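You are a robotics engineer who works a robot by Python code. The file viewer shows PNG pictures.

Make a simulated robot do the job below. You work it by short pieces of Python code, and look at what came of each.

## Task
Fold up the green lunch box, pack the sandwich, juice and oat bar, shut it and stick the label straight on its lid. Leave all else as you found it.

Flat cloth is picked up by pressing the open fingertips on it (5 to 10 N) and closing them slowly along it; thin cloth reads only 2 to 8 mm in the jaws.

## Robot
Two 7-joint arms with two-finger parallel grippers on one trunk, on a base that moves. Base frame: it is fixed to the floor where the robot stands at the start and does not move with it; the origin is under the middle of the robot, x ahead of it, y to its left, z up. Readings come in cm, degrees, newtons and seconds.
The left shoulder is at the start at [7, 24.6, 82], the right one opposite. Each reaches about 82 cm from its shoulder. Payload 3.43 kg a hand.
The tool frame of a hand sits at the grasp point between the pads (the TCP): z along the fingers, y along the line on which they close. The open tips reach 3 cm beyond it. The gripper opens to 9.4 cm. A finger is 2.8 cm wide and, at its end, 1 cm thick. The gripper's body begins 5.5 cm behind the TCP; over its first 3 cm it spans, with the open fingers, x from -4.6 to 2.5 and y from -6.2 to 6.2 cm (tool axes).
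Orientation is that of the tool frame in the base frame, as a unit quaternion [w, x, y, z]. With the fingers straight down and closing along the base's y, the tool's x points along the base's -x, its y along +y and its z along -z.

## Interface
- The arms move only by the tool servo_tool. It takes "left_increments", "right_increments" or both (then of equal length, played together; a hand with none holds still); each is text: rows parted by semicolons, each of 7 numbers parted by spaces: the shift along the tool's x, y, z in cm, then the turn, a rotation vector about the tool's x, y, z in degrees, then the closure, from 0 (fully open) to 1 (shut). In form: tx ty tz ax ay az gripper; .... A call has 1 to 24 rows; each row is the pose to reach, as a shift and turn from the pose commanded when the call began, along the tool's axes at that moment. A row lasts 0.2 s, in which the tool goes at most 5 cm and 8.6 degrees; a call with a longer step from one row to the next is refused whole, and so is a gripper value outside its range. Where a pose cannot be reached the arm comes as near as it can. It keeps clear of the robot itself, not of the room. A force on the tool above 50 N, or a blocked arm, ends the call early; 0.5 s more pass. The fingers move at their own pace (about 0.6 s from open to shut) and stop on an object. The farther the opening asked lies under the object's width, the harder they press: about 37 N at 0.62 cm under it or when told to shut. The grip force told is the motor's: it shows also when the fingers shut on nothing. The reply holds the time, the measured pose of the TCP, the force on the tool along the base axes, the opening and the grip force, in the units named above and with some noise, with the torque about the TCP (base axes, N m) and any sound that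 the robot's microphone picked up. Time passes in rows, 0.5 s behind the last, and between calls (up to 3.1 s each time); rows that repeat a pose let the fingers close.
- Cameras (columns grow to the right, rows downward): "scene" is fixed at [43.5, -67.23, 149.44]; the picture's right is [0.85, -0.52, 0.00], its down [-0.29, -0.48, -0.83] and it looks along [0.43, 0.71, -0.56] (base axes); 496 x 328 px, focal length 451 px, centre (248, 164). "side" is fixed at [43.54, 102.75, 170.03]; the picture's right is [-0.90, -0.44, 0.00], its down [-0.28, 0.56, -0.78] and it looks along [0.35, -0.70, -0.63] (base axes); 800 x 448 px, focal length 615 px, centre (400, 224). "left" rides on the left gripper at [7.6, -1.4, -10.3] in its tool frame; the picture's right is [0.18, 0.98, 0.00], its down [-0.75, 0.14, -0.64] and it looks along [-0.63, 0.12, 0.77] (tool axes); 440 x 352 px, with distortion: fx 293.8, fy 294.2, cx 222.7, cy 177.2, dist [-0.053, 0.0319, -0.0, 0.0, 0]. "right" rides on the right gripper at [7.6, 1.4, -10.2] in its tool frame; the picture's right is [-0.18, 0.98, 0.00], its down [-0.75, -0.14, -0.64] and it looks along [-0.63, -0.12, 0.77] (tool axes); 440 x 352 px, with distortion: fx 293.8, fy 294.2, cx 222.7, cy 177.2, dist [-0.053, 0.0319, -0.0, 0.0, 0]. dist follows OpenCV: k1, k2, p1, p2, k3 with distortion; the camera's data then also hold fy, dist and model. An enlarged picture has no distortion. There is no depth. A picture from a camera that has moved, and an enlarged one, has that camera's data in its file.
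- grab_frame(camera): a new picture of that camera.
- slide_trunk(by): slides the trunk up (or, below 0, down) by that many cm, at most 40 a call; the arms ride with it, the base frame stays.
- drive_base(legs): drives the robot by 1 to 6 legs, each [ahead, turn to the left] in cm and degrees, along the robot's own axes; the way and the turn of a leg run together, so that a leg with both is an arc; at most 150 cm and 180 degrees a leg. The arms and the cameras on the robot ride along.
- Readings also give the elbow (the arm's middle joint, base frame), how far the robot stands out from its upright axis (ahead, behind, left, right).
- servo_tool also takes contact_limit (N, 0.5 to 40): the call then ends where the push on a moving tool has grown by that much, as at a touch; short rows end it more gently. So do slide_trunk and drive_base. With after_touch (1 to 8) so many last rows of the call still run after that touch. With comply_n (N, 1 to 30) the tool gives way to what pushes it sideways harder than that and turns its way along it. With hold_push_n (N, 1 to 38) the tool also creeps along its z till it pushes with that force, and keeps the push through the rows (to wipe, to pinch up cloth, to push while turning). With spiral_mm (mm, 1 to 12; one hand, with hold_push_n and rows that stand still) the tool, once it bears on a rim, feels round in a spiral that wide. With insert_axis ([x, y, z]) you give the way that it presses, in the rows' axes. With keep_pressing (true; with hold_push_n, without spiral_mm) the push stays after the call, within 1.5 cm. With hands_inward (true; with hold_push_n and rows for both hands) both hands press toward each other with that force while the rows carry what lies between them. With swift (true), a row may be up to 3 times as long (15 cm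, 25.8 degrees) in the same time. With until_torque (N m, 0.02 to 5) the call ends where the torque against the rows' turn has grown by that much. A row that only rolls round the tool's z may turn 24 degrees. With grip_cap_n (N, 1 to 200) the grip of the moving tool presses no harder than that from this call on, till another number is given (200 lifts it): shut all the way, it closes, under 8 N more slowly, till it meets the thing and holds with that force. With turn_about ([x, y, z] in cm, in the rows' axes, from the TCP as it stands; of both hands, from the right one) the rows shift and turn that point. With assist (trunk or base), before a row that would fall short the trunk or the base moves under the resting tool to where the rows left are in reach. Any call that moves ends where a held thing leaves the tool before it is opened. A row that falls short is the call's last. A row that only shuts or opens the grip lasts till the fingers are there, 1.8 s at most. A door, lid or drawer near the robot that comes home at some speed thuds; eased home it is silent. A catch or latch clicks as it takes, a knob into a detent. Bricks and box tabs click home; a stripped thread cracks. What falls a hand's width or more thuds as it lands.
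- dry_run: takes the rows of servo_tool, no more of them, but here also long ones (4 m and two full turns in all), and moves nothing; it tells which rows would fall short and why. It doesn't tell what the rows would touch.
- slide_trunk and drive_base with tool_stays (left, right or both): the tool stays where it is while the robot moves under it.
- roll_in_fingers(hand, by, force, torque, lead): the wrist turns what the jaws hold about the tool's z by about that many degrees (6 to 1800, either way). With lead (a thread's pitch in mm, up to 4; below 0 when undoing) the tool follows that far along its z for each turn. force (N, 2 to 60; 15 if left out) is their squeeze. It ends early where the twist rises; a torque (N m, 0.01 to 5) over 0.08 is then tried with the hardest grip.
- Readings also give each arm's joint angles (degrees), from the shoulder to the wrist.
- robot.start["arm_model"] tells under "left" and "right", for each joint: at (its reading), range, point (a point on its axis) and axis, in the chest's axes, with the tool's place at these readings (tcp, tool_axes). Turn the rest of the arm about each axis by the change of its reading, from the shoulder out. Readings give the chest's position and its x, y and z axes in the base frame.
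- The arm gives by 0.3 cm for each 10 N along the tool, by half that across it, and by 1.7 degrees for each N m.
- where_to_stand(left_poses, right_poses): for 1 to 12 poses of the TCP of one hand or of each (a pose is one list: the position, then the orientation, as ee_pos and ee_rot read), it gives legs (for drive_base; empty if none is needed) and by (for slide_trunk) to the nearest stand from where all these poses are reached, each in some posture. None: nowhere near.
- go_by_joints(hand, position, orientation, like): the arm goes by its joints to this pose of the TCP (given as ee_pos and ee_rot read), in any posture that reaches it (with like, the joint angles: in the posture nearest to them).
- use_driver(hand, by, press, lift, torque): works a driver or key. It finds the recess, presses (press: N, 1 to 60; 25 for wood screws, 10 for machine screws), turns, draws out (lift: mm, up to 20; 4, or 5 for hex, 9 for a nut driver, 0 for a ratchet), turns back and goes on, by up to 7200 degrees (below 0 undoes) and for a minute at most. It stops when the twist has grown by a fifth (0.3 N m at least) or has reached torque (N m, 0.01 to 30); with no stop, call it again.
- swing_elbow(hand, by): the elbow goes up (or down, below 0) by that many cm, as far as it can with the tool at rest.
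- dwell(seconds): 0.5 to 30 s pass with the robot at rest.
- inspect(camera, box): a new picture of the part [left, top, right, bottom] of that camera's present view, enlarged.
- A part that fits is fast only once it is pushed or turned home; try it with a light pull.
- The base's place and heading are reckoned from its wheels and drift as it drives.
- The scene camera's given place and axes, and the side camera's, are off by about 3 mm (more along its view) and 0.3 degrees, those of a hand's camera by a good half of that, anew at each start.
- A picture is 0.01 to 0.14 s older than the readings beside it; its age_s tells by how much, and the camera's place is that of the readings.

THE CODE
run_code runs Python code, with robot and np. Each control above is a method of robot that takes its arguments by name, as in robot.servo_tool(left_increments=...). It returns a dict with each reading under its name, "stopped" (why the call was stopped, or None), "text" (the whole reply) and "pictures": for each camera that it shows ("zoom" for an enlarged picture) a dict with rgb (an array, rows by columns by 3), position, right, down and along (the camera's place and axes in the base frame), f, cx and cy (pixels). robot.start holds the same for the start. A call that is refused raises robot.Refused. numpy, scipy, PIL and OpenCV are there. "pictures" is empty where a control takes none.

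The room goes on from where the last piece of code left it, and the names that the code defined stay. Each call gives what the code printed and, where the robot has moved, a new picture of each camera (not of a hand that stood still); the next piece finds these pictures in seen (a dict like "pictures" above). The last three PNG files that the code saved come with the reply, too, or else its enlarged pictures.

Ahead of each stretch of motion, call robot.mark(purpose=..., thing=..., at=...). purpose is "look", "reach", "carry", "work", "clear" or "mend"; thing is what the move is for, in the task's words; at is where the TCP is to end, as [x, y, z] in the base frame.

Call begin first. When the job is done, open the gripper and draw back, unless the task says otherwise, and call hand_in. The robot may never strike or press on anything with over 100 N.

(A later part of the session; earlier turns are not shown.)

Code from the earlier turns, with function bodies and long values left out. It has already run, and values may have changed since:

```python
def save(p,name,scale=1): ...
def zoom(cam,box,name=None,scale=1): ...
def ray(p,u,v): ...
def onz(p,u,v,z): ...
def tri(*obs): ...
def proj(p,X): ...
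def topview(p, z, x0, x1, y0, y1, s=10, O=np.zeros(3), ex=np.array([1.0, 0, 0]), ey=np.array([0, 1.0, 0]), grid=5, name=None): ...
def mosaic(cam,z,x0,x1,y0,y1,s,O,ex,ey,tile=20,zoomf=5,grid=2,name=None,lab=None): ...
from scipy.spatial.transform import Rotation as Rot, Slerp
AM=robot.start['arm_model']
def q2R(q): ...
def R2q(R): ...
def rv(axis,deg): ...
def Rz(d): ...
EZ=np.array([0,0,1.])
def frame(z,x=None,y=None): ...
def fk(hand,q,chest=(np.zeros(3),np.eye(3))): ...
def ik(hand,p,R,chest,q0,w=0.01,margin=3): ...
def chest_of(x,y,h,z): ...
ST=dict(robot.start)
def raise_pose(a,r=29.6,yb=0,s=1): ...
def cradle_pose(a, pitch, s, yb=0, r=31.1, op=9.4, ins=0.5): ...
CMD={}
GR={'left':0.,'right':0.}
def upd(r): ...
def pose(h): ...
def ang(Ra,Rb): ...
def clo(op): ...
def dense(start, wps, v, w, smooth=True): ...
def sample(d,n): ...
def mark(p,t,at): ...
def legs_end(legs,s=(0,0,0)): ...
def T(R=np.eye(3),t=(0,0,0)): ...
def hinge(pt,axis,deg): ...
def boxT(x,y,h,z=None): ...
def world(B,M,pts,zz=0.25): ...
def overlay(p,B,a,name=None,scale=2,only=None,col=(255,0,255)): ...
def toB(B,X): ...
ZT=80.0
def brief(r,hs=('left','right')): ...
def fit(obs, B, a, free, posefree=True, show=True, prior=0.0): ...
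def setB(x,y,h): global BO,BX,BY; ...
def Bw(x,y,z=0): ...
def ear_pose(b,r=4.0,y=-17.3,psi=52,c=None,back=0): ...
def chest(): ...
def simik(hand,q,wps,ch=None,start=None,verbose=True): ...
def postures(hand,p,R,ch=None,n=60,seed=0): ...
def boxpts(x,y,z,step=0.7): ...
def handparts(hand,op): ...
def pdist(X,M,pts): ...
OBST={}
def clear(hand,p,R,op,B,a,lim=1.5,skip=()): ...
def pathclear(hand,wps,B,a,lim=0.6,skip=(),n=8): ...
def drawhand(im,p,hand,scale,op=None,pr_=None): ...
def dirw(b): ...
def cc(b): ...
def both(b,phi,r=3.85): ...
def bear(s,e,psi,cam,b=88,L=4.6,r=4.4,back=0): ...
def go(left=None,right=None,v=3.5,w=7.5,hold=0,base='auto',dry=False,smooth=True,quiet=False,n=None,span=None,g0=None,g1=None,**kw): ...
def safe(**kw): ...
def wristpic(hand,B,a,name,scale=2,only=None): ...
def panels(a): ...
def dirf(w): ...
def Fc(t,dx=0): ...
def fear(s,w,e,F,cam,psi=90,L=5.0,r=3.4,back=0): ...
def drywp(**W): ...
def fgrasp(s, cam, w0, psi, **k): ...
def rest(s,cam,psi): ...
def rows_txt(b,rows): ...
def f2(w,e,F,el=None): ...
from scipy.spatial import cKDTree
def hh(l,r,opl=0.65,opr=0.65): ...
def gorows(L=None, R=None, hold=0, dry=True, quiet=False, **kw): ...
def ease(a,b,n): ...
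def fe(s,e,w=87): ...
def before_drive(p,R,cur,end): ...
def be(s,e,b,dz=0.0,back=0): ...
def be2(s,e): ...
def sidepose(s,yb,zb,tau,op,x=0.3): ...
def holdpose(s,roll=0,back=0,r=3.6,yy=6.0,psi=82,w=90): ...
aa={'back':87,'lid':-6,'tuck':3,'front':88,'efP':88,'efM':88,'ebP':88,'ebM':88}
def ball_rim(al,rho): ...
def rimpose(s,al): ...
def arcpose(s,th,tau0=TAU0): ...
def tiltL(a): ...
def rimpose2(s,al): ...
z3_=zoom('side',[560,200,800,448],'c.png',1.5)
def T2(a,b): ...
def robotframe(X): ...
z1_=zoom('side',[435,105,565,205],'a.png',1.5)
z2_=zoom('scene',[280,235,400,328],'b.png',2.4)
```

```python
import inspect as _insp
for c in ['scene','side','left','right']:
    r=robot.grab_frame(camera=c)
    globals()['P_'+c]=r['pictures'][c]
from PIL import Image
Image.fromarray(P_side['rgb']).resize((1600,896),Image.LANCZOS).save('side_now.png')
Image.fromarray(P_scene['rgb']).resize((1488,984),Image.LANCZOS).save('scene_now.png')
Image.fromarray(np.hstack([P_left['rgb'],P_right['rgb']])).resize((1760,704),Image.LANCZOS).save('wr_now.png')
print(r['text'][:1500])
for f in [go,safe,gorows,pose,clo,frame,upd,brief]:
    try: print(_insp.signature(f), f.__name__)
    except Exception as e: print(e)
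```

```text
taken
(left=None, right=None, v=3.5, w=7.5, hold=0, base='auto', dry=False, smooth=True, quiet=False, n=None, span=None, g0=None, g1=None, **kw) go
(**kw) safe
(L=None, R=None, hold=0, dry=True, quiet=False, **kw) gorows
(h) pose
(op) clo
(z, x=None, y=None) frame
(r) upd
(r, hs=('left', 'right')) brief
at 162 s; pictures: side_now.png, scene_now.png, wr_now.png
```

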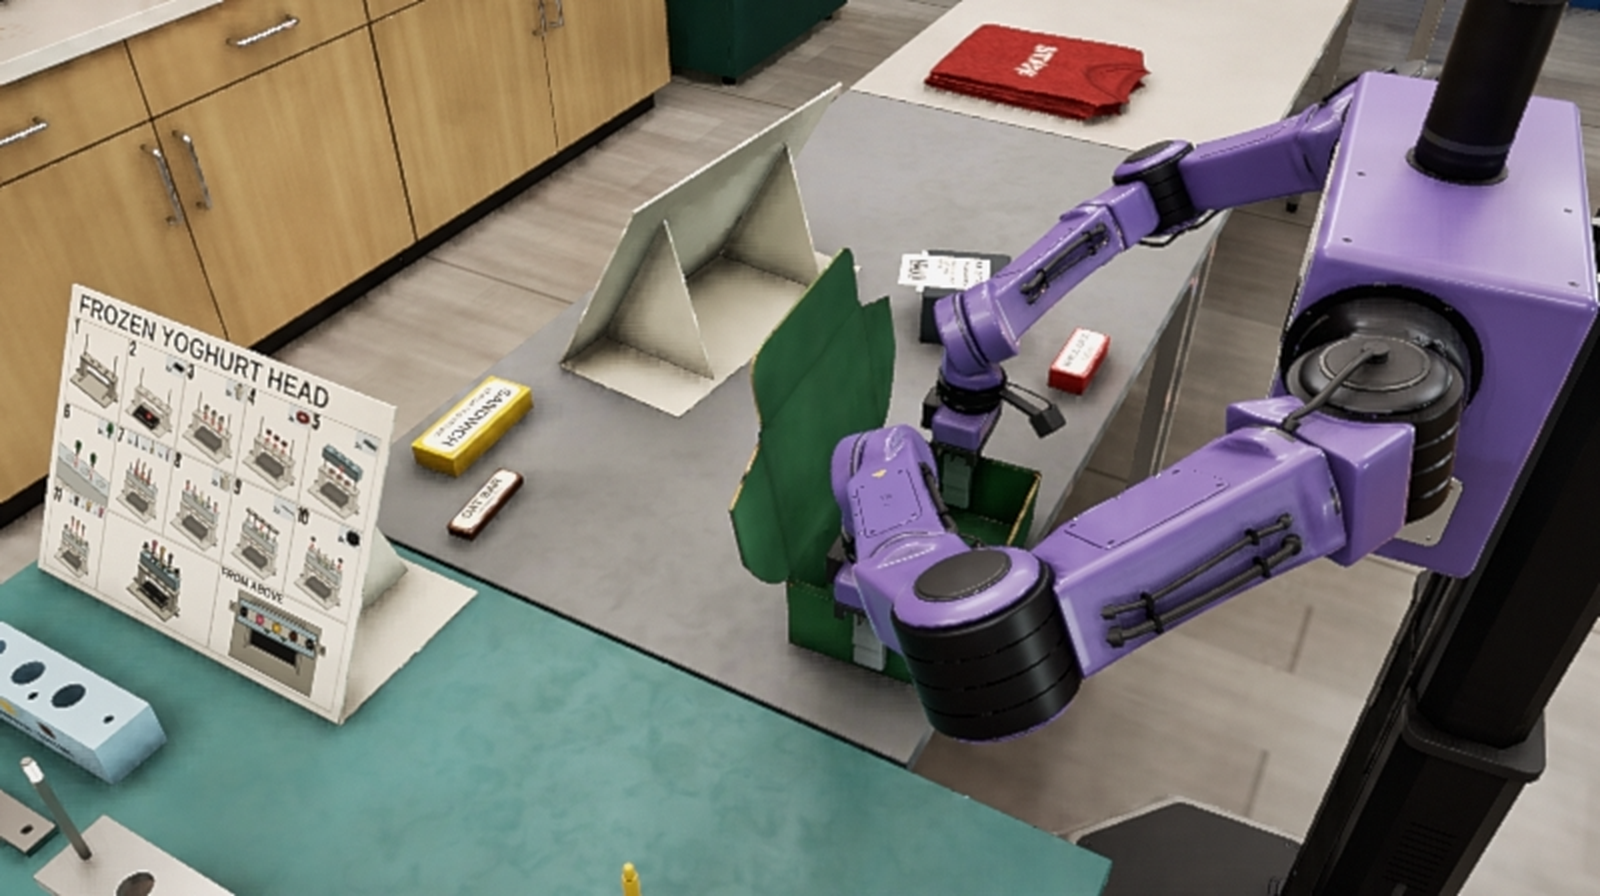

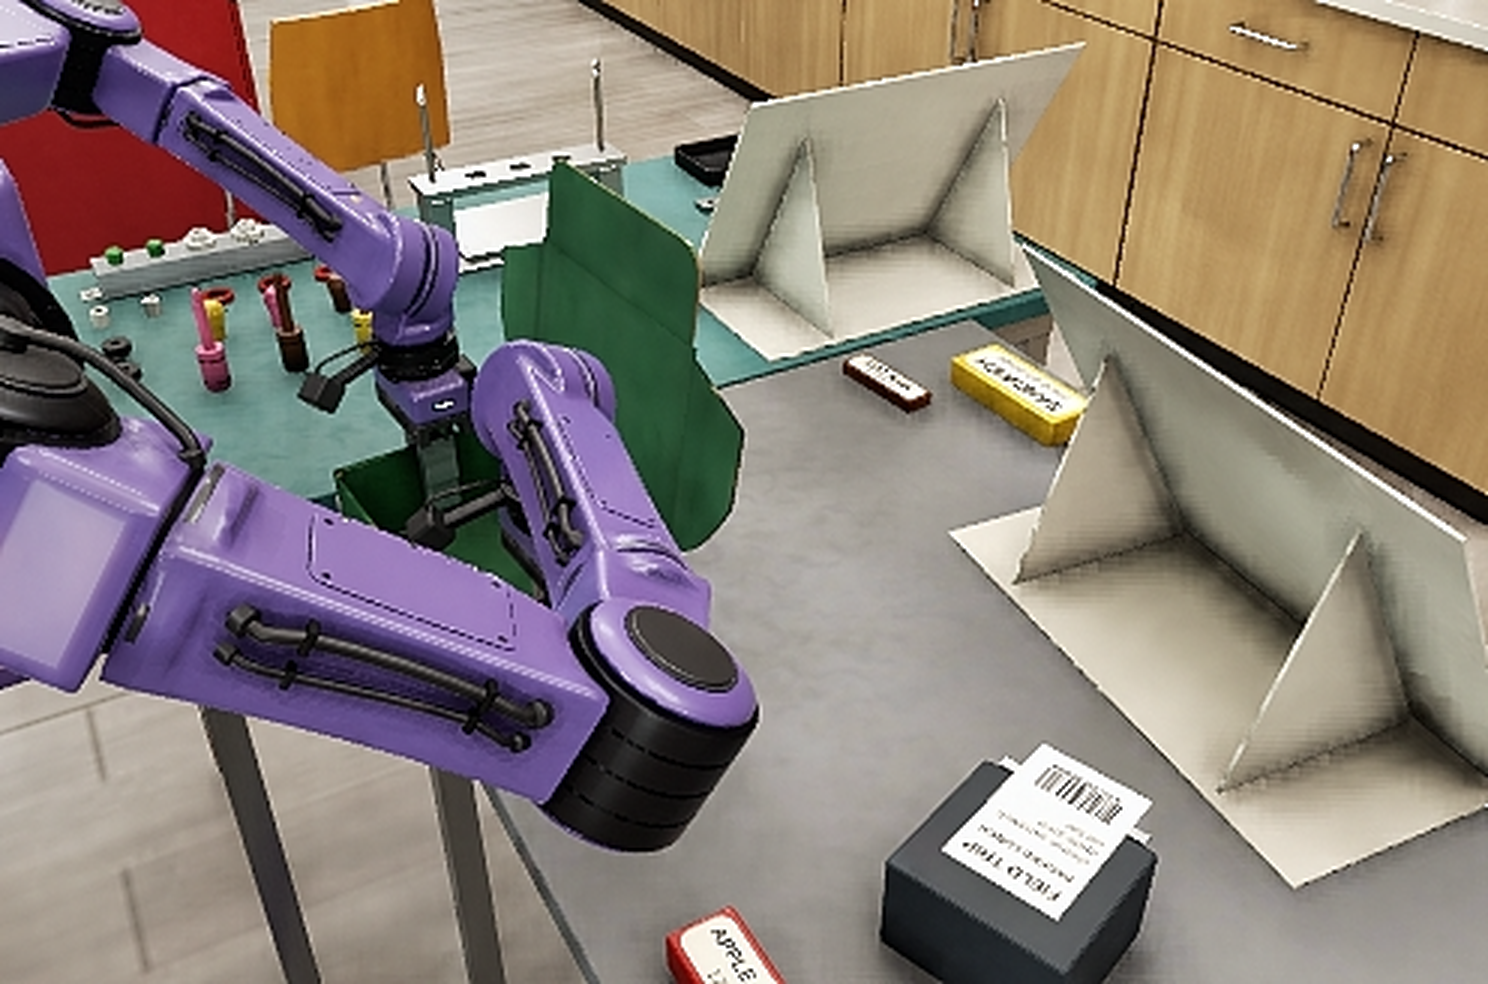

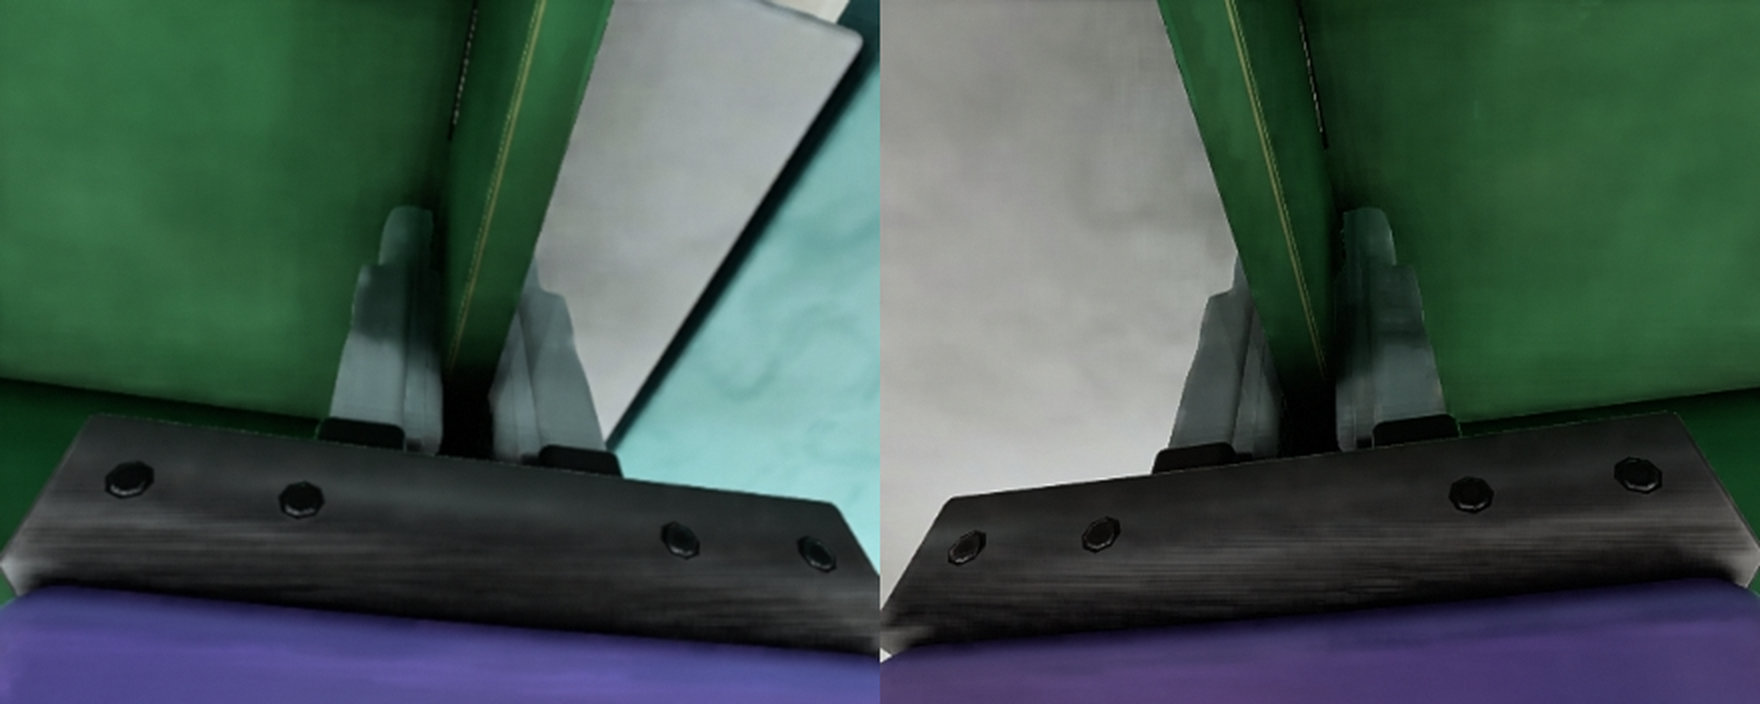

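```python
def TT(a,b): return tri((P_side,a[0]/2,a[1]/2),(P_scene,b[0]/3,b[1]/3))
print('card TL',TT((632,211),(1025,247)))
print('card TR',TT((840,85),(1465,540)))
print('card base NL',TT((680,415),(949,532)))
print('card base NR',TT((858,268),(1296,886)))
print('card BL',onz(P_side,560/2,365/2,80.45))
print('sup L foot',TT((712,378),(1015,582)),'sup R foot',onz(P_scene,1218/3,792/3,80.6))
print('sup L top',TT((667,222),(1108,355)),'sup R top',TT((790,147),(1360,533)))
print('yog top near',TT((397,407),(750,103)),'far',TT((75,285),(1085,43)))
print('yog base',TT((476,594),(768,360)),onz(P_side,342/2,722/2,80.45))
for nm,a,b in [('free L',(259,247),(659,109)),('free R',(275,147),(968,273)),('text R',(566,169),(701,605))]:
    print(nm,T2(a,b))
zj=zoom('side',[505,150,575,205],'zj.png',1.5)
zj2=zoom('scene',[205,283,273,328],'zj2.png',2)
zl=zoom('side',[440,110,520,180],'zl.png',1.5)
print(zj['rgb'].shape,zj2['rgb'].shape,zl['rgb'].shape)
```

```text
card TL (array([112.62,   4.21, 106.69]), [0.09, 0.09])
card TR (array([107.32, -37.26, 106.47]), [0.01, 0.01])
card base NL (array([108.25,   4.62,  80.92]), [0.03, 0.03])
card base NR (array([103.55, -36.69,  80.36]), [0.14, 0.14])
card BL [127.57   1.84  80.45]
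sup L foot (array([108.56,  -3.69,  80.87]), [0.07, 0.07]) sup R foot [105.1  -28.61  80.6 ]
sup L top (array([114.03,  -4.53, 100.84]), [0.03, 0.03]) sup R top (array([110.8 , -29.45, 100.6 ]), [0.23, 0.23])
yog top near (array([111.51,  43.08, 107.13]), [0.12, 0.12]) far (array([153.42,  41.33, 107.  ]), [0.25, 0.25])
yog base (array([111.52,  39.19,  80.83]), [0.01, 0.01]) [112.57  57.33  80.45]
free L (array([ 92.39, -23.9 ,  87.83]), [0.09, 0.09])
free R (array([ 94.74, -31.11,  87.83]), [0.1, 0.1])
text R (array([ 83.91, -34.64,  87.79]), [0.11, 0.11])
(448, 800, 3) (328, 496, 3) (448, 800, 3)
at 162 s; pictures: zj.png, zj2.png, zl.png
```

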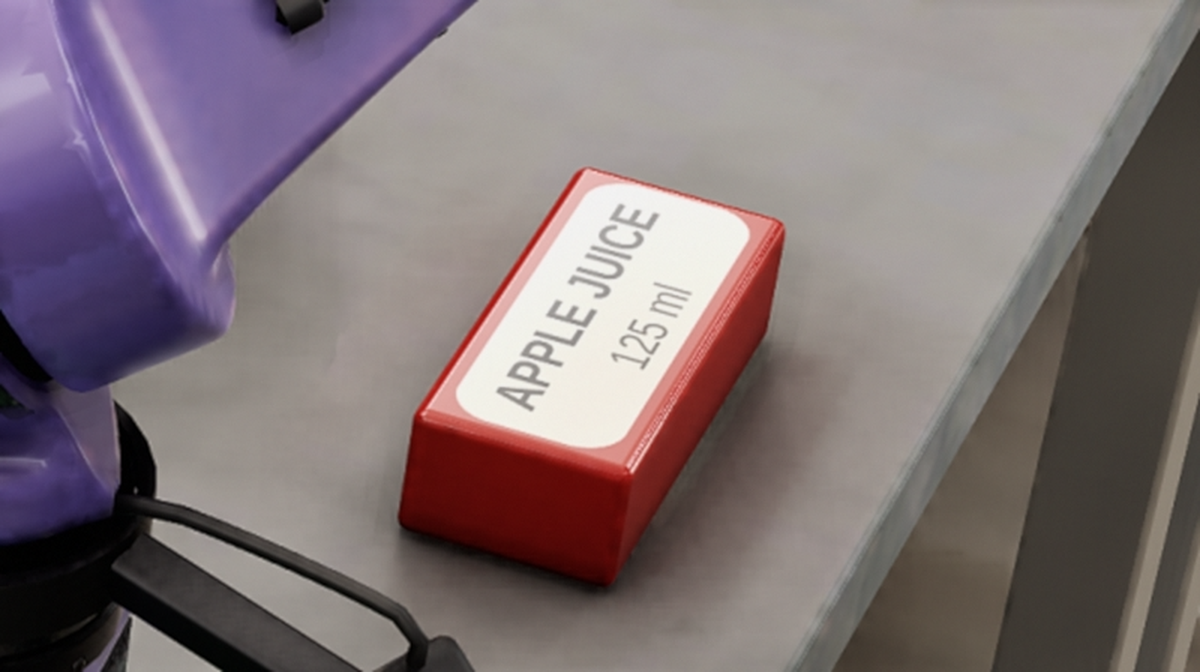

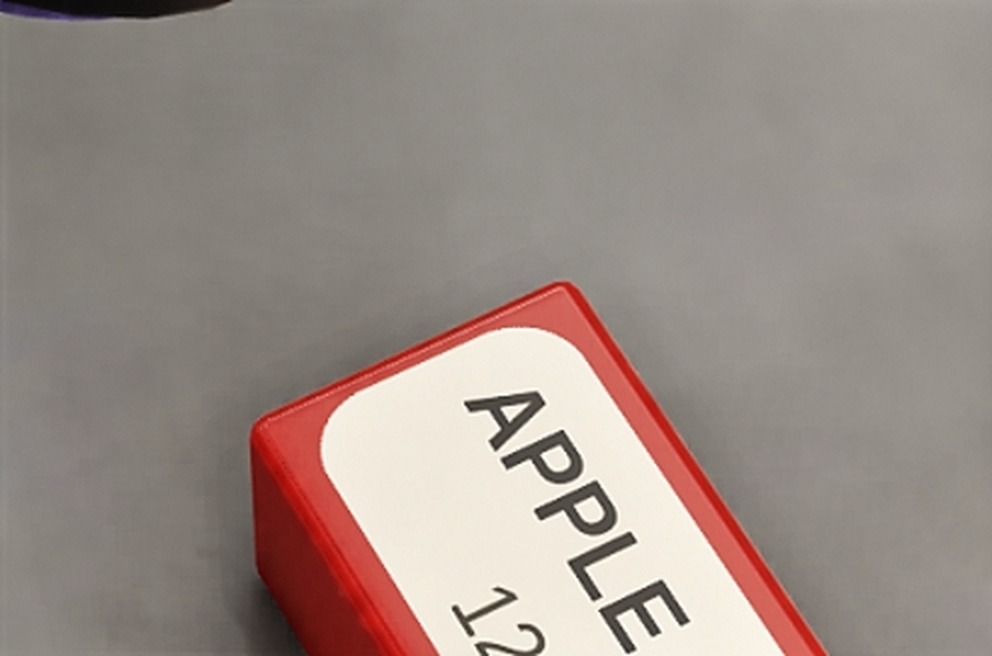

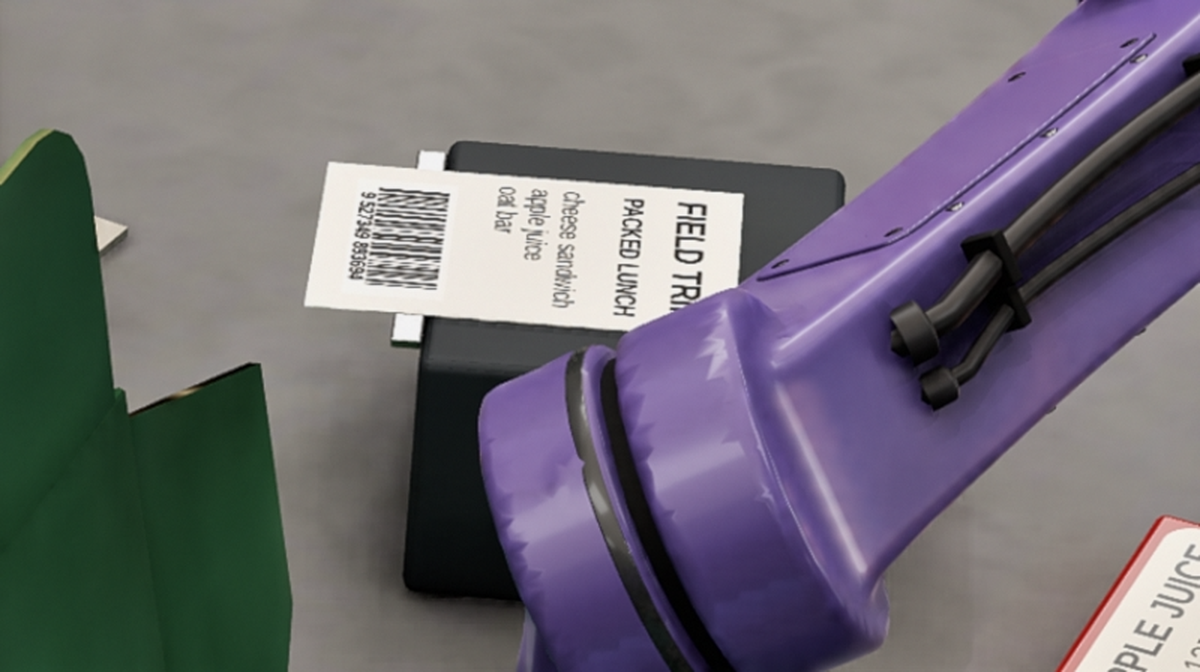

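```python
A1=tri((zj,415/1.5,412/1.5),(zj2,572/2,281/2));A2=tri((zj,632/1.5,474/1.5),(zj2,250/2,425/2));print(A1,A2)
zt=(A1[0][2]+A2[0][2])/2
JC=np.array([onz(zj,u/1.5,v/1.5,zt) for u,v in[(586,167),(785,222),(632,474),(415,412)]]);print(JC,JC.mean(0))
print('len',np.linalg.norm(JC[0]-JC[3]),np.linalg.norm(JC[1]-JC[2]),'wid',np.linalg.norm(JC[0]-JC[1]),np.linalg.norm(JC[2]-JC[3]))
d=JC[3]+JC[2]-JC[0]-JC[1];print('yaw',np.degrees(np.arctan2(d[1],d[0]))-90)
print(onz(zj,399/1.5,527/1.5,80.45),onz(zj,610/1.5,586/1.5,80.45))
for nm,X in handparts('left',7).items(): print(nm,X.min(0).round(1),X.max(0).round(1),len(X))
print(fk('left',ST['left_joint angles'],chest())[2])
```

```text
(array([ 70.92, -21.28,  83.13]), [0.15, 0.15]) (array([ 66.45, -21.12,  83.17]), [0.13, 0.13])
[[ 70.57 -31.53  83.15]
 [ 66.28 -31.35  83.15]
 [ 66.58 -21.2   83.15]
 [ 71.08 -21.34  83.15]] [ 68.63 -26.36  83.15]
len 10.197378832727786 10.15539406927213 wid 4.2934544732110735 4.497459396787338
yaw -2.2826483667105038
[ 71.   -21.16  80.45] [ 66.61 -21.1   80.45]
f+ [-1.4  3.5 -5.5] [1.4 5.4 3. ] 258
f- [-1.4 -5.4 -5.5] [ 1.4 -3.5  3. ] 258
rail [-2.5 -6.2 -7.3] [ 2.5  6.2 -5.5] 446
body [ -4.7  -4.4 -16. ] [ 3.9  4.4 -7.3] 858
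wrist [ -5.2  -5.3 -24.3] [  5.3   5.3 -13.8] 250
cam [  6.3  -3.1 -12.8] [ 9.8  0.3 -9.3] 172
[array([ 38.28,  25.29, 122.27]), array([ 38.02,  32.2 , 122.27]), array([ 42.37,  39.66, 121.31]), array([ 54.68,  55.63, 117.67]), array([ 61.58,  48.48, 112.72]), array([ 71.38,  29.82, 104.15]), array([71.38, 29.81, 98.65])]
at 162 s; pictures: none, as the robot has not moved
```

```python
OFF=np.array([-0.25,-0.2,-0.45])
def quadpts(c,n=14):
    c=np.array(c,float)+OFF;u=np.linspace(0,1,n)
    return np.array([(c[0]*(1-s)+c[1]*s)*(1-t)+(c[3]*(1-s)+c[2]*s)*t for s in u for t in u])
CARD=np.vstack([quadpts([(112.6,4.2,106.7),(107.3,-37.3,106.5),(122.6,-39.3,80.5),(127.6,1.9,80.5)],20),
  quadpts([(108.6,-3.7,80.6),(114,-4.5,100.8),(114,-4.5,100.8),(126.6,-6,80.6)]),quadpts([(105.1,-28.6,80.6),(110.8,-29.4,100.6),(110.8,-29.4,100.6),(123.5,-31,80.6)])])
YOG=np.vstack([quadpts([(111.5,43.1,107.1),(153.4,41.3,107),(154.4,55.5,80.5),(112.6,57.3,80.5)],20),quadpts([(120,39,80.6),(120,45,101),(120,45,101),(120,57,80.6)])])
TREES={'card':cKDTree(CARD),'yog':cKDTree(YOG)}
OBST['juice']=(T(Rz(-2.2),np.array([68.7,-26.35,81.8])+OFF),np.array([2.25,5.1,1.36]))
def seg(a,b,n=10): return np.linspace(a,b,n)
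def armclear(hand,q,ch,B,a,op=7):
    p,R,pts=fk(hand,q,ch);out={}
    parts={'up':(seg(pts[1],pts[3]),6.5),'fore':(seg(pts[3],pts[5]),5.0),'elb':(pts[3][None],7.5),'hand':(np.vstack(list(handparts(hand,op).values()))[::3]@R.T+p,0)}
    P=panels(a)
    for nm,(X,r) in parts.items():
        for k,t in TREES.items(): out[nm+'-'+k]=t.query(X)[0].min()-r
        out[nm+'-box']=min(pdist(X,B@M,pp).min() for k,(M,pp) in P.items() if not k.startswith('slot') and k!='floor')-r
        # torso
        L=(X-ch[0])@ch[1]
        if nm!='up':
            fx=18+np.clip(L[:,2],-23,0)*6/23
            d=np.sqrt(np.maximum(L[:,0]-fx,0)**2+np.maximum(np.abs(L[:,1])-13,0)**2+np.maximum(-23-L[:,2],0)**2);out[nm+'-torso']=d.min()-r
    return out
def simpath(hand,q,wps,ch,B,a,op=7,step=2.0,show=True):
    q=np.array(q,float);p,R,_=fk(hand,q,ch);rg=np.array(AM[hand]['range'])
    d=dense((p,R,0),[(w[0],w[1],0) for w in wps],step,2*step);rows=sample(d,int(d[0][-1])+2)
    worst=0;mm=(999,0);best={}
    for i,(p,R,_) in enumerate(rows):
        for it in range(3):
            a_,b,pts=fk(hand,q,ch);e=np.r_[p-a_,Rot.from_matrix(R@b.T).as_rotvec()*25]
            J=np.zeros((6,7))
            for j in range(7):
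                qq=q.copy();qq[j]+=0.01;a2,b2,_=fk(hand,qq,ch);J[:,j]=np.r_[a2-a_,Rot.from_matrix(b2@b.T).as_rotvec()*25]/0.01
            q=np.clip(q+J.T@np.linalg.solve(J@J.T+1e-5*np.eye(6),e),rg[:,0],rg[:,1])
        worst=max(worst,np.linalg.norm(e));m=np.minimum(q-rg[:,0],rg[:,1]-q)
        if m.min()<mm[0]: mm=(round(m.min()),int(m.argmin())+1)
        if B is not None and i%2==0 or i==len(rows)-1:
            for k,v in armclear(hand,q,ch,B,a,op).items():
                if v<best.get(k,(99,))[0]: best[k]=(round(float(v),1),p.round())
    if show: print('   q',q.round(),'elb',pts[3].round(),'err',round(worst,2),'margin',mm,{k:v for k,v in best.items() if v[0]<4})
    return q
aa.update(sP=90,iP=180)
def down(cam): return frame([0,0,-1],x=[np.cos(np.radians(cam)),np.sin(np.radians(cam)),0])
SAND=np.array([128,18.1,0])+OFF*[1,1,0];OAT=np.array([118.7,28.05,0])+OFF*[1,1,0];JU=np.array([68.7,-26.35,0])+OFF*[1,1,0]
def trial(bx,by,bh,S1,cz,camS=90):
    B=boxT(bx,by,180+bh);setB(bx,by,180+bh);ch0=chest();print('box',bx,by,bh,'stand',S1,cz,'cam',camS)
    ql=np.array(ST['left_joint angles']);qr=np.array(ST['right_joint angles'])
    ql=simpath('left',ql,[(Bw(0.4,-12.5,5.2),down(180+bh))],ch0,None,aa,show=False) if False else simik('left',ql,[(Bw(0.4,-12.5,5.2),down(180+bh))],ch0,verbose=False)
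    cur=ST['robot x, y, heading']
    pre=before_drive(np.array([104,24,97.]),down(camS+(30 if camS==90 else -30)),cur,S1);print('  pre',pre[0].round())
    ql=simpath('left',ql,[(Bw(0.4,-12.5,13),down(180+bh)),(pre[0]+[0,0,cz*0+122.3-cz],pre[1])],ch0,B,aa,op=3)
    ch=chest_of(*S1,cz)
    ql=simpath('left',ql,[(SAND+EZ*91,down(camS+1.2)),(SAND+EZ*83.4,down(camS+1.2))],ch,B,aa)
    ql=simpath('left',ql,[(SAND+[-3,0,92],down(camS)),(np.array([100,28,94.]),down(camS)),(Bw(3,-20,14),down(camS+bh)),(Bw(1,-3,14),down(camS+bh)),(Bw(-2.5,0,13),down(camS+bh)),(Bw(-2.5,0,3.4),down(camS+bh))],ch,B,aa)
    q2=simpath('left',ql,[(Bw(0,-2,13),down(camS+bh)),(Bw(3,-20,14),down(camS+bh)),(OAT+[-5,0,92],down(camS)),(OAT+EZ*83.2,down(camS+4.6))],ch,B,aa)
    for yy in(-5.3,5.3):
        simpath('left',q2,[(OAT+[-3,0,92],down(camS)),(Bw(3,-20,14),down(camS+bh)),(Bw(3.5,yy,13),down(camS+bh)),(Bw(3.5,yy,3.4),down(camS+bh))],ch,B,aa,op=4)
    setB(72.2,17.25,181.8)
trial(80,0,-15,(48.8,8,-40),118,90)
trial(80,0,-15,(48.8,8,-40),118,270)
```

```text
box 80 0 -15 stand (48.8, 8, -40) 118 cam 90
  pre [62. 56. 97.]
   q [  96.  113.   82.  125.  -59. -108.   28.] elb [ 29.  60. 121.] err 0.0 margin (14, 4) {'hand-box': (1.0, array([83., 12., 90.]))}
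   q [ 78.  58.  78.  45. -55. -82. -40.] elb [ 98.  29. 114.] err 0.0 margin (21, 4) {}
   q [ 65.  56.  83. 133. -91. -96.  45.] elb [ 97.  29. 110.] err 34.97 margin (0, 4) {'fore-box': (1.8, array([82., -1., 83.])), 'hand-box': (0.0, array([80.,  5., 94.]))}
   q [ 74.  87.  80.  81. -65. -76. -31.] elb [ 91.  42. 116.] err 24.99 margin (0, 4) {'fore-box': (0.6, array([81.,  8., 94.])), 'hand-box': (0.0, array([81.,  4., 93.]))}
   q [  53.   66.   84.  144. -102.  -99.   50.] elb [ 95.  34. 109.] err 42.31 margin (0, 4) {'hand-box': (0.0, array([78.,  6., 84.]))}
   q [  37.   39.  105.  132.  -91. -124.   61.] elb [92. 25. 99.] err 44.93 margin (0, 4) {'up-box': (1.1, array([75., -4., 90.])), 'fore-box': (0.9, array([75., -4., 90.])), 'elb-box': (0.1, array([75., -4., 90.])), 'hand-box': (0.0, array([76.,  1., 94.]))}
box 80 0 -15 stand (48.8, 8, -40) 118 cam 270
  pre [62. 56. 97.]
   q [ 111.  114.   70.  125.  -58. -116.  151.] elb [ 29.  59. 118.] err 0.0 margin (14, 4) {'hand-box': (1.0, array([83., 12., 90.]))}
   q [ 85.  56.  61.  45. -45. -78. 137.] elb [ 98.  28. 115.] err 0.0 margin (20, 7) {}
   q [136. -15.  15. 133. -35.  -0. 172.] elb [ 81.   2. 136.] err 28.02 margin (0, 7) {'fore-box': (1.3, array([80.,  9., 94.])), 'elb-torso': (3.2, array([82., -1., 84.])), 'hand-box': (0.0, array([80.,  9., 94.]))}
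   q [131.  51. -17.  81. -16. -43. 116.] elb [ 96.  31. 127.] err 19.18 margin (0, 7) {'fore-box': (2.7, array([81., 12., 94.])), 'elb-torso': (1.9, array([81., -0., 88.])), 'hand-box': (0.0, array([81.,  8., 94.]))}
   q [135. -14.  17. 144.   6.  16. 123.] elb [ 82.   2. 136.] err 20.73 margin (0, 1) {'fore-box': (3.0, array([81., 17., 94.])), 'fore-torso': (0.5, array([78.,  6., 92.])), 'elb-torso': (-0.8, array([78.,  6., 92.])), 'hand-box': (0.0, array([81., 17., 94.]))}
   q [141. -23.  29. 132.  17.  -2. 138.] elb [ 76.   1. 137.] err 20.92 margin (0, 1) {'fore-box': (2.8, array([80., 16., 94.])), 'fore-torso': (-4.3, array([75., -3., 93.])), 'elb-torso': (-6.2, array([75., -4., 90.])), 'hand-box': (0.0, array([82., 20., 94.]))}
at 162 s; pictures: none, as the robot has not moved
```

```python
for q4 in (10,20,30,45,120,130,140,144):
    _,_,pts=fk('left',[60,50,70,q4,-80,-80,0]);print(q4,round(np.linalg.norm(pts[5]-pts[1]),1),end='; ')
print()
cur=ST['robot x, y, heading']
L1=[[12,0],[6.8,-38.4]];S1=legs_end(L1,cur);L2=[[-5.2,14]];S2=legs_end(L2,S1);S3=legs_end([[-8,7]],S2);print(S1,S2,S3)
def trial2(bx,by,bh,cz):
    B=boxT(bx,by,180+bh);setB(bx,by,180+bh);ch0=chest();print('box',bx,by,bh,cz)
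    ql=np.array(ST['left_joint angles']);qr=np.array(ST['right_joint angles'])
    ql=simpath('left',ql,[(Bw(0.4,-12.5,5.2),down(180+bh))],ch0,None,aa)if 0 else simik('left',ql,[(Bw(0.4,-12.5,5.2),down(180+bh))],ch0,verbose=False)
    qr=simik('right',qr,[(Bw(0.3,12.5,5.2),down(180+bh))],ch0,verbose=False);print(ql.round(),qr.round())
    pre=before_drive(np.array([104,22,97.]),down(91),cur,S1);print('  pre',pre[0].round())
    print('left out');ql=simpath('left',ql,[(Bw(0.6,-12.5,12.5),down(180+bh)),(np.array([76,28,96.]),down(150)),pre],ch0,B,aa,op=3)
    print('right juice');qr=simpath('right',qr,[(Bw(0.6,12.5,12.5),down(180+bh)),(JU+[0,3,93],down(240)),(JU+EZ*89,down(267.8)),(JU+EZ*83.4,down(267.8))],ch0,B,aa)
    qr=simpath('right',qr,[(JU+[-1,-1,90],down(267.8)),(np.array([61,-33,97.]),down(267.8))],ch0,B,aa)
    for f in (0.3,0.6,0.8):
        s=legs_end([[12,0],[6.8*f,-38.4*f]],cur)
        for h,q in(('left',ql),('right',qr)): print('  drive',f,h,{k:round(v,1) for k,v in armclear(h,q,chest_of(*s,cz),B,aa).items() if v<6})
    ch=chest_of(*S1,cz)
    print('sandwich');ql=simpath('left',ql,[(SAND+EZ*91,down(91.2)),(SAND+EZ*83.4,down(91.2))],ch,B,aa)
    ql=simpath('left',ql,[(SAND+[-2,0,89],down(91)),(np.array([108,19,94.]),down(80))],ch,B,aa)
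    ch=chest_of(*S2,cz);print(fk('left',ql,ch)[0])
    print('place');ql=simpath('left',ql,[(np.array([90,26,94.]),down(90+bh)),(Bw(1.5,-14,13),down(90+bh)),(Bw(-1,-3,13),down(90+bh)),(Bw(-2.5,0,11),down(90+bh)),(Bw(-2.5,0,3.4),down(90+bh))],ch,B,aa)
    print('oat');q2=simpath('left',ql,[(Bw(-2.5,0,11),down(90+bh)),(Bw(-1,-3,13),down(90+bh)),(Bw(1.5,-14,13),down(90+bh)),(np.array([90,26,94.]),down(90+bh)),(OAT+[-3,0,91],down(94)),(OAT+EZ*83.2,down(94.6))],ch,B,aa)
    print('oat place');simpath('left',q2,[(OAT+[-3,0,91],down(90)),(np.array([90,26,94.]),down(90+bh)),(Bw(1.5,-14,13),down(90+bh)),(Bw(3.5,-5.3,12),down(90+bh)),(Bw(3.5,-5.3,3.4),down(90+bh))],ch,B,aa,op=4)
    print('juice place');qr=simpath('right',qr,[(Bw(5,14,13),down(270+bh)),(Bw(4,5.3,12),down(270+bh)),(Bw(4,5.3,3.4),down(270+bh))],ch,B,aa,op=5.5)
    setB(72.2,17.25,181.8)
trial2(77,-0.5,-15,122.2)
```

```text
10 62.7; 20 62.5; 30 61.8; 45 60.0; 120 36.5; 130 32.0; 140 27.2; 144 25.3; 
[ 50.45   5.86 -36.  ] [ 45.91   8.38 -22.  ] [ 38.33  10.92 -15.  ]
box 77 -0.5 -15 122.2
[ 77.  19.  77.  85. -77. -85.  78.] [ 48.  58. 105. 116. -89. -97. 104.]
  pre [64. 53. 97.]
left out
   q [ 86. 106.  82. 126. -67. -96.  -4.] elb [ 32.  61. 122.] err 0.0 margin (18, 4) {'hand-box': (1.0, array([80., 12., 86.]))}
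right juice
   q [ 40.  84. 106. 121. -93. -76. -22.] elb [ 45. -45. 118.] err 0.0 margin (12, 4) {'hand-box': (1.9, array([ 72., -15.,  93.]))}
   q [ 49. 119. 109. 140. -70. -76. -39.] elb [ 33. -44. 130.] err 0.0 margin (4, 4) {}
  drive 0.3 left {}
  drive 0.3 right {}
  drive 0.6 left {}
  drive 0.6 right {}
  drive 0.8 left {}
  drive 0.8 right {}
sandwich
   q [ 71.  52.  83.  40. -58. -79. -43.] elb [ 98.  27. 115.] err 0.0 margin (20, 4) {}
   q [ 84.  94.  80. 115. -70. -90. -16.] elb [ 88.  45. 122.] err 0.0 margin (29, 4) {}
[98.58 35.05 94.  ]
place
   q [ 70.  28.  75. 112. -90. -90.  33.] elb [ 89.  30. 112.] err 1.41 margin (0, 4) {'fore-box': (3.8, array([79., -1., 83.])), 'hand-box': (0.1, array([79., -1., 83.]))}
oat
   q [ 72.  43.  84.  43. -63. -80. -41.] elb [ 89.  37. 115.] err 1.94 margin (0, 4) {'hand-box': (0.3, array([79., -1., 84.]))}
oat place
   q [ 68.  38.  70. 127. -98. -91.  40.] elb [ 88.  35. 112.] err 0.5 margin (0, 4) {'hand-box': (0.1, array([75.,  6., 83.]))}
juice place
   q [  40.   28.   96.  119.  -98. -116.   28.] elb [ 55. -34. 102.] err 3.66 margin (0, 4) {'hand-box': (0.0, array([72., -5., 84.]))}
at 162 s; pictures: none, as the robot has not moved
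```

```python
print(list(panels(aa).keys()))
def armclear(hand,q,ch,B,a,op=7):
    p,R,pts=fk(hand,q,ch);out={}
    parts={'up':(seg(pts[1],pts[3]),6.5),'fore':(seg(pts[3],pts[5]),5.0),'elb':(pts[3][None],7.5),'hand':(np.vstack(list(handparts(hand,op).values()))[::3]@R.T+p,0)}
    P=panels(a)
    for nm,(X,r) in parts.items():
        for k,t in TREES.items(): out[nm+'-'+k]=t.query(X)[0].min()-r
        for k,(M,pp) in P.items():
            if k.startswith('slot') or k in('floor','base','bottom') or k[:2] in('ef','eb'): continue
            out[nm+'-'+k]=pdist(X,B@M,pp).min()-r
        M,hs=OBST['disp'];L=(np.linalg.inv(M)@np.c_[X,np.ones(len(X))].T).T[:,:3];out[nm+'-disp']=np.linalg.norm(np.maximum(np.abs(L)-hs,0),axis=1).min()-r
        L=(X-ch[0])@ch[1]
        if nm!='up':
            fx=18+np.clip(L[:,2],-23,0)*6/23
            d=np.sqrt(np.maximum(L[:,0]-fx,0)**2+np.maximum(np.abs(L[:,1])-13,0)**2+np.maximum(-23-L[:,2],0)**2);out[nm+'-torso']=d.min()-r
    return out
def trial2(bx,by,bh,cz):
    B=boxT(bx,by,180+bh);setB(bx,by,180+bh);ch0=chest();print('box',bx,by,bh,cz,'corners',[Bw(x,y)[:2].round(1) for x in(8.4,-8.4) for y in(13,-13)])
    ql=np.array(ST['left_joint angles']);qr=np.array(ST['right_joint angles'])
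    ql=simik('left',ql,[(Bw(0.4,-12.5,5.2),down(180+bh))],ch0,verbose=False)
    qr=simik('right',qr,[(Bw(0.3,12.5,5.2),down(180+bh))],ch0,verbose=False);print(ql.round(),qr.round())
    pre=before_drive(np.array([104,22,97.]),down(91),cur,S1);print('  pre',pre[0].round())
    print('left out');ql=simpath('left',ql,[(Bw(0.6,-12.5,12.5),down(180+bh)),(np.array([76,28,96.]),down(145)),pre],ch0,B,aa,op=3)
    print('right juice');qr=simpath('right',qr,[(Bw(1.2,12.5,12.5),down(180+bh)),(np.array([67,-17,93.5]),down(200)),(JU+[0,1,91],down(260)),(JU+EZ*88,down(267.8)),(JU+EZ*83.4,down(267.8))],ch0,B,aa)
    qr=simpath('right',qr,[(JU+[-0.5,-1,90],down(267.8)),(np.array([66,-36.5,96.]),down(267.8))],ch0,B,aa)
    for f in (0,0.3,0.6,0.8):
        s=legs_end([[12,0],[6.8*f,-38.4*f]],cur)
        for h,q in(('left',ql),('right',qr)): print('  drive',f,h,{k:round(v,1) for k,v in armclear(h,q,chest_of(*s,cz),B,aa).items() if v<6})
    ch=chest_of(*S1,cz)
    print('sandwich');ql=simpath('left',ql,[(SAND+EZ*91,down(91.2)),(SAND+EZ*83.4,down(91.2))],ch,B,aa)
    ql=simpath('left',ql,[(SAND+[-2,0,89],down(91)),(np.array([108,19,93.]),down(80))],ch,B,aa)
    ch=chest_of(*S2,cz);print(fk('left',ql,ch)[0]);D=down(90+bh)
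    print('place');ql=simpath('left',ql,[(Bw(-2,-28,12.6),D),(Bw(-1.5,-14,12.6),D),(Bw(-2,-2,12.6),D),(Bw(-2.5,0,10),D),(Bw(-2.5,0,3.4),D)],ch,B,aa)
    print('oat');q2=simpath('left',ql,[(Bw(-2.5,0,10),D),(Bw(-2,-3,12.6),D),(Bw(-1.5,-14,12.6),D),(Bw(-3,-25,12.6),D),(OAT+[-3,0,91],down(94)),(OAT+EZ*83.2,down(94.6))],ch,B,aa)
    print('oat place');simpath('left',q2,[(OAT+[-3,0,91],down(90)),(Bw(-3,-25,12.6),D),(Bw(-1,-14,12.6),D),(Bw(3.5,-5.3,11),D),(Bw(3.5,-5.3,3.4),D)],ch,B,aa,op=4)
    print('juice place');qr=simpath('right',qr,[(np.array([68,-25,94.]),down(270+bh)),(Bw(4,8,12.6),down(270+bh)),(Bw(4,5.3,10),down(270+bh)),(Bw(4,5.3,3.4),down(270+bh))],ch,B,aa,op=5.5)
    setB(72.2,17.25,181.8)
trial2(77,-0.5,-22,122.2)
```

```text
['base', 'front', 'back', 'lid', 'tuck', 'efP', 'ebP', 'duP', 'sP', 'iP', 'slotP0', 'slotP1', 'efM', 'ebM', 'duM', 'sM', 'iM', 'slotM0', 'slotM1']
box 77 -0.5 -22 122.2 corners [array([64.3, -9.4]), array([74.1, 14.7]), array([ 79.9, -15.7]), array([89.7,  8.4])]
[ 76.  17.  78.  81. -76. -86.  68.] [ 48.  58. 104. 118. -90. -97. 113.]
  pre [64. 53. 97.]
left out
   q [ 86. 106.  82. 126. -67. -96.  -4.] elb [ 32.  61. 122.] err 0.0 margin (17, 4) {'hand-sM': (1.0, array([81., 11., 86.])), 'hand-iM': (1.0, array([81., 11., 86.]))}
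right juice
   q [ 40.  84. 105. 121. -93. -76. -22.] elb [ 45. -45. 118.] err 0.0 margin (7, 4) {'hand-front': (3.3, array([ 68., -15.,  93.])), 'hand-sP': (2.4, array([ 69., -13.,  93.])), 'hand-iP': (2.3, array([ 69., -13.,  93.])), 'hand-disp': (3.8, array([ 68., -27.,  83.]))}
   q [ 49. 110. 110. 127. -68. -80. -43.] elb [ 36. -45. 128.] err 0.0 margin (14, 4) {}
  drive 0 left {}
  drive 0 right {'hand-disp': np.float64(4.4)}
  drive 0.3 left {}
  drive 0.3 right {}
  drive 0.6 left {}
  drive 0.6 right {}
  drive 0.8 left {}
  drive 0.8 right {}
sandwich
   q [ 71.  52.  83.  40. -58. -79. -43.] elb [ 98.  27. 115.] err 0.0 margin (20, 4) {}
   q [ 83.  94.  80. 115. -71. -88. -16.] elb [ 88.  45. 122.] err 0.0 margin (29, 4) {}
[98.58 35.05 93.  ]
place
   q [ 71.  27.  74. 112. -90. -89.  27.] elb [ 89.  29. 113.] err 0.0 margin (7, 4) {'fore-lid': (3.8, array([79., -1., 83.])), 'hand-back': (0.5, array([79., -1., 83.])), 'hand-lid': (0.1, array([79., -1., 83.])), 'hand-duM': (2.7, array([84., 12., 93.])), 'hand-sM': (1.8, array([84., 12., 93.])), 'hand-iM': (1.7, array([82.,  8., 93.]))}
oat
   q [ 72.  43.  84.  43. -63. -80. -41.] elb [ 89.  37. 115.] err 0.0 margin (7, 4) {'hand-back': (0.6, array([79., -1., 84.])), 'hand-lid': (0.3, array([79., -1., 84.])), 'hand-duM': (2.6, array([85., 14., 93.])), 'hand-sM': (1.6, array([83., 11., 93.])), 'hand-iM': (1.7, array([83., 11., 93.]))}
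oat place
   q [ 69.  39.  70. 127. -98. -89.  32.] elb [ 88.  35. 113.] err 0.0 margin (7, 4) {'hand-front': (1.0, array([76.,  6., 83.])), 'hand-lid': (3.7, array([82., 11., 93.])), 'hand-duM': (2.5, array([86., 18., 93.])), 'hand-sM': (1.6, array([82., 11., 93.])), 'hand-iM': (1.7, array([82., 11., 93.]))}
juice place
   q [  43.   27.   93.  119.  -98. -114.   37.] elb [ 56. -34. 103.] err 0.0 margin (4, 4) {'hand-front': (0.0, array([71., -4., 86.])), 'hand-sP': (2.3, array([ 70., -11.,  93.])), 'hand-iP': (2.3, array([ 70., -11.,  93.]))}
at 162 s; pictures: none, as the robot has not moved
```

```python
B0=boxT(72.2,17.25,181.8);B1=boxT(77,-0.5,158)
H0={h:np.linalg.inv(B0)@T(pose(h)[1],pose(h)[0]) for h in('left','right')}
def carryW(h):
    out=[]
    for f,dz in[(0.03,0.5),(0.25,0.8),(0.5,0.8),(0.75,0.8),(0.97,0.5),(1,0.0)]:
        M=boxT(72.2+4.8*f,17.25-17.75*f,181.8-23.8*f,ZT+dz)@H0[h];out.append((M[:3,3],M[:3,:3],GR[h]))
    return out
print(GR)
mark('carry','green lunch box',carryW('left')[-1][0])
r=safe(left=carryW('left'),right=carryW('right'),v=2.4,w=4,base='cmd',grip_cap_n=200)
if not r['stopped']:
    mark('clear','green lunch box',pose('left')[0])
    r=go(left=[(CMD['left'][0],CMD['left'][1],clo(3.2))],right=[(CMD['right'][0],CMD['right'][1],clo(3.2))],base='cmd')
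setB(77,-0.5,158);Bc=B1
```

```text
{'left': 1, 'right': 1.0}
dry 10 every row is in reach
  left p [81.17 11.19 85.21] F [-0.4  1.7  2.9] M [0.16 0.13 0.1 ] op 1.32 gf 37.0 q [ 76.  17.  79.  82. -76. -86.  69.]
  right p [ 71.84 -11.96  85.04] F [-0.6 -0.9 -0.2] M [ 0.09 -0.25  0.12] op 1.3 gf 37.0 q [ 48.  58. 103. 119. -90. -97. 114.]
  t 164.1 stopped None ['heard: click, click']
  err left [-0.1  -0.11  0.1 ] 0.1 rows 10
  err right [-0.2   0.    0.02] 0.5 rows 10
  left p [81.18 11.16 85.2 ] F [1.1 0.1 0.1] M [ 0.02 -0.01  0.01] op 3.22 gf 0.1 q [ 76.  17.  79.  82. -76. -86.  69.]
  right p [ 71.81 -11.9   84.97] F [-0.7 -0.9 -0.5] M [-0.01  0.01  0.01] op 3.2 gf 0.1 q [ 49.  58. 103. 118. -90. -98. 114.]
  t 165.3 stopped None ['left_mean force: [0.31, 0.39, -0.03]', 'right_mean force: [-0.36, -0.42, 0.19]']
  err left [-0.09 -0.14  0.09] 0.1 rows 2
  err right [-0.23  0.06 -0.05] 0.2 rows 2
at 165 s; pictures: scene, right, left, side
```

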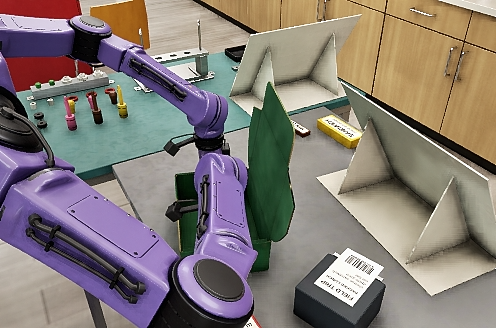

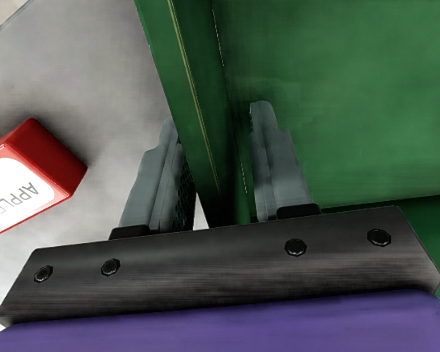

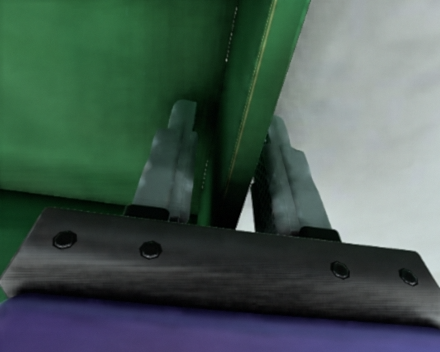

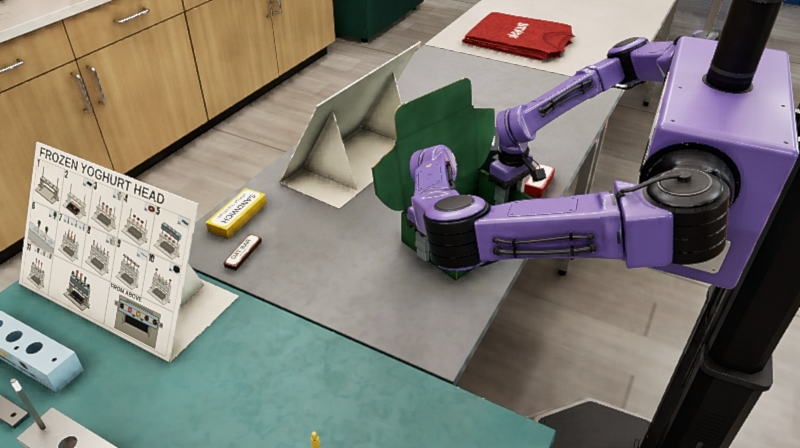

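```python
zl_=zoom('left',[160,0,320,128],'zl.png',2.5)
zr_=zoom('right',[130,0,380,200],'zr.png',2.5)
pl=wristpic('left',Bc,aa,'wl.png',2);pr=wristpic('right',Bc,aa,'wr.png',2)
Image.fromarray(np.hstack([np.array(Image.open('wl.png')),np.array(Image.open('wr.png'))])).save('wlr.png')
save(zl_,'zl.png',2.5);save(zr_,'zr.png',2.5)
```

```text
at 165 s; pictures: wlr.png, zl.png, zr.png
```

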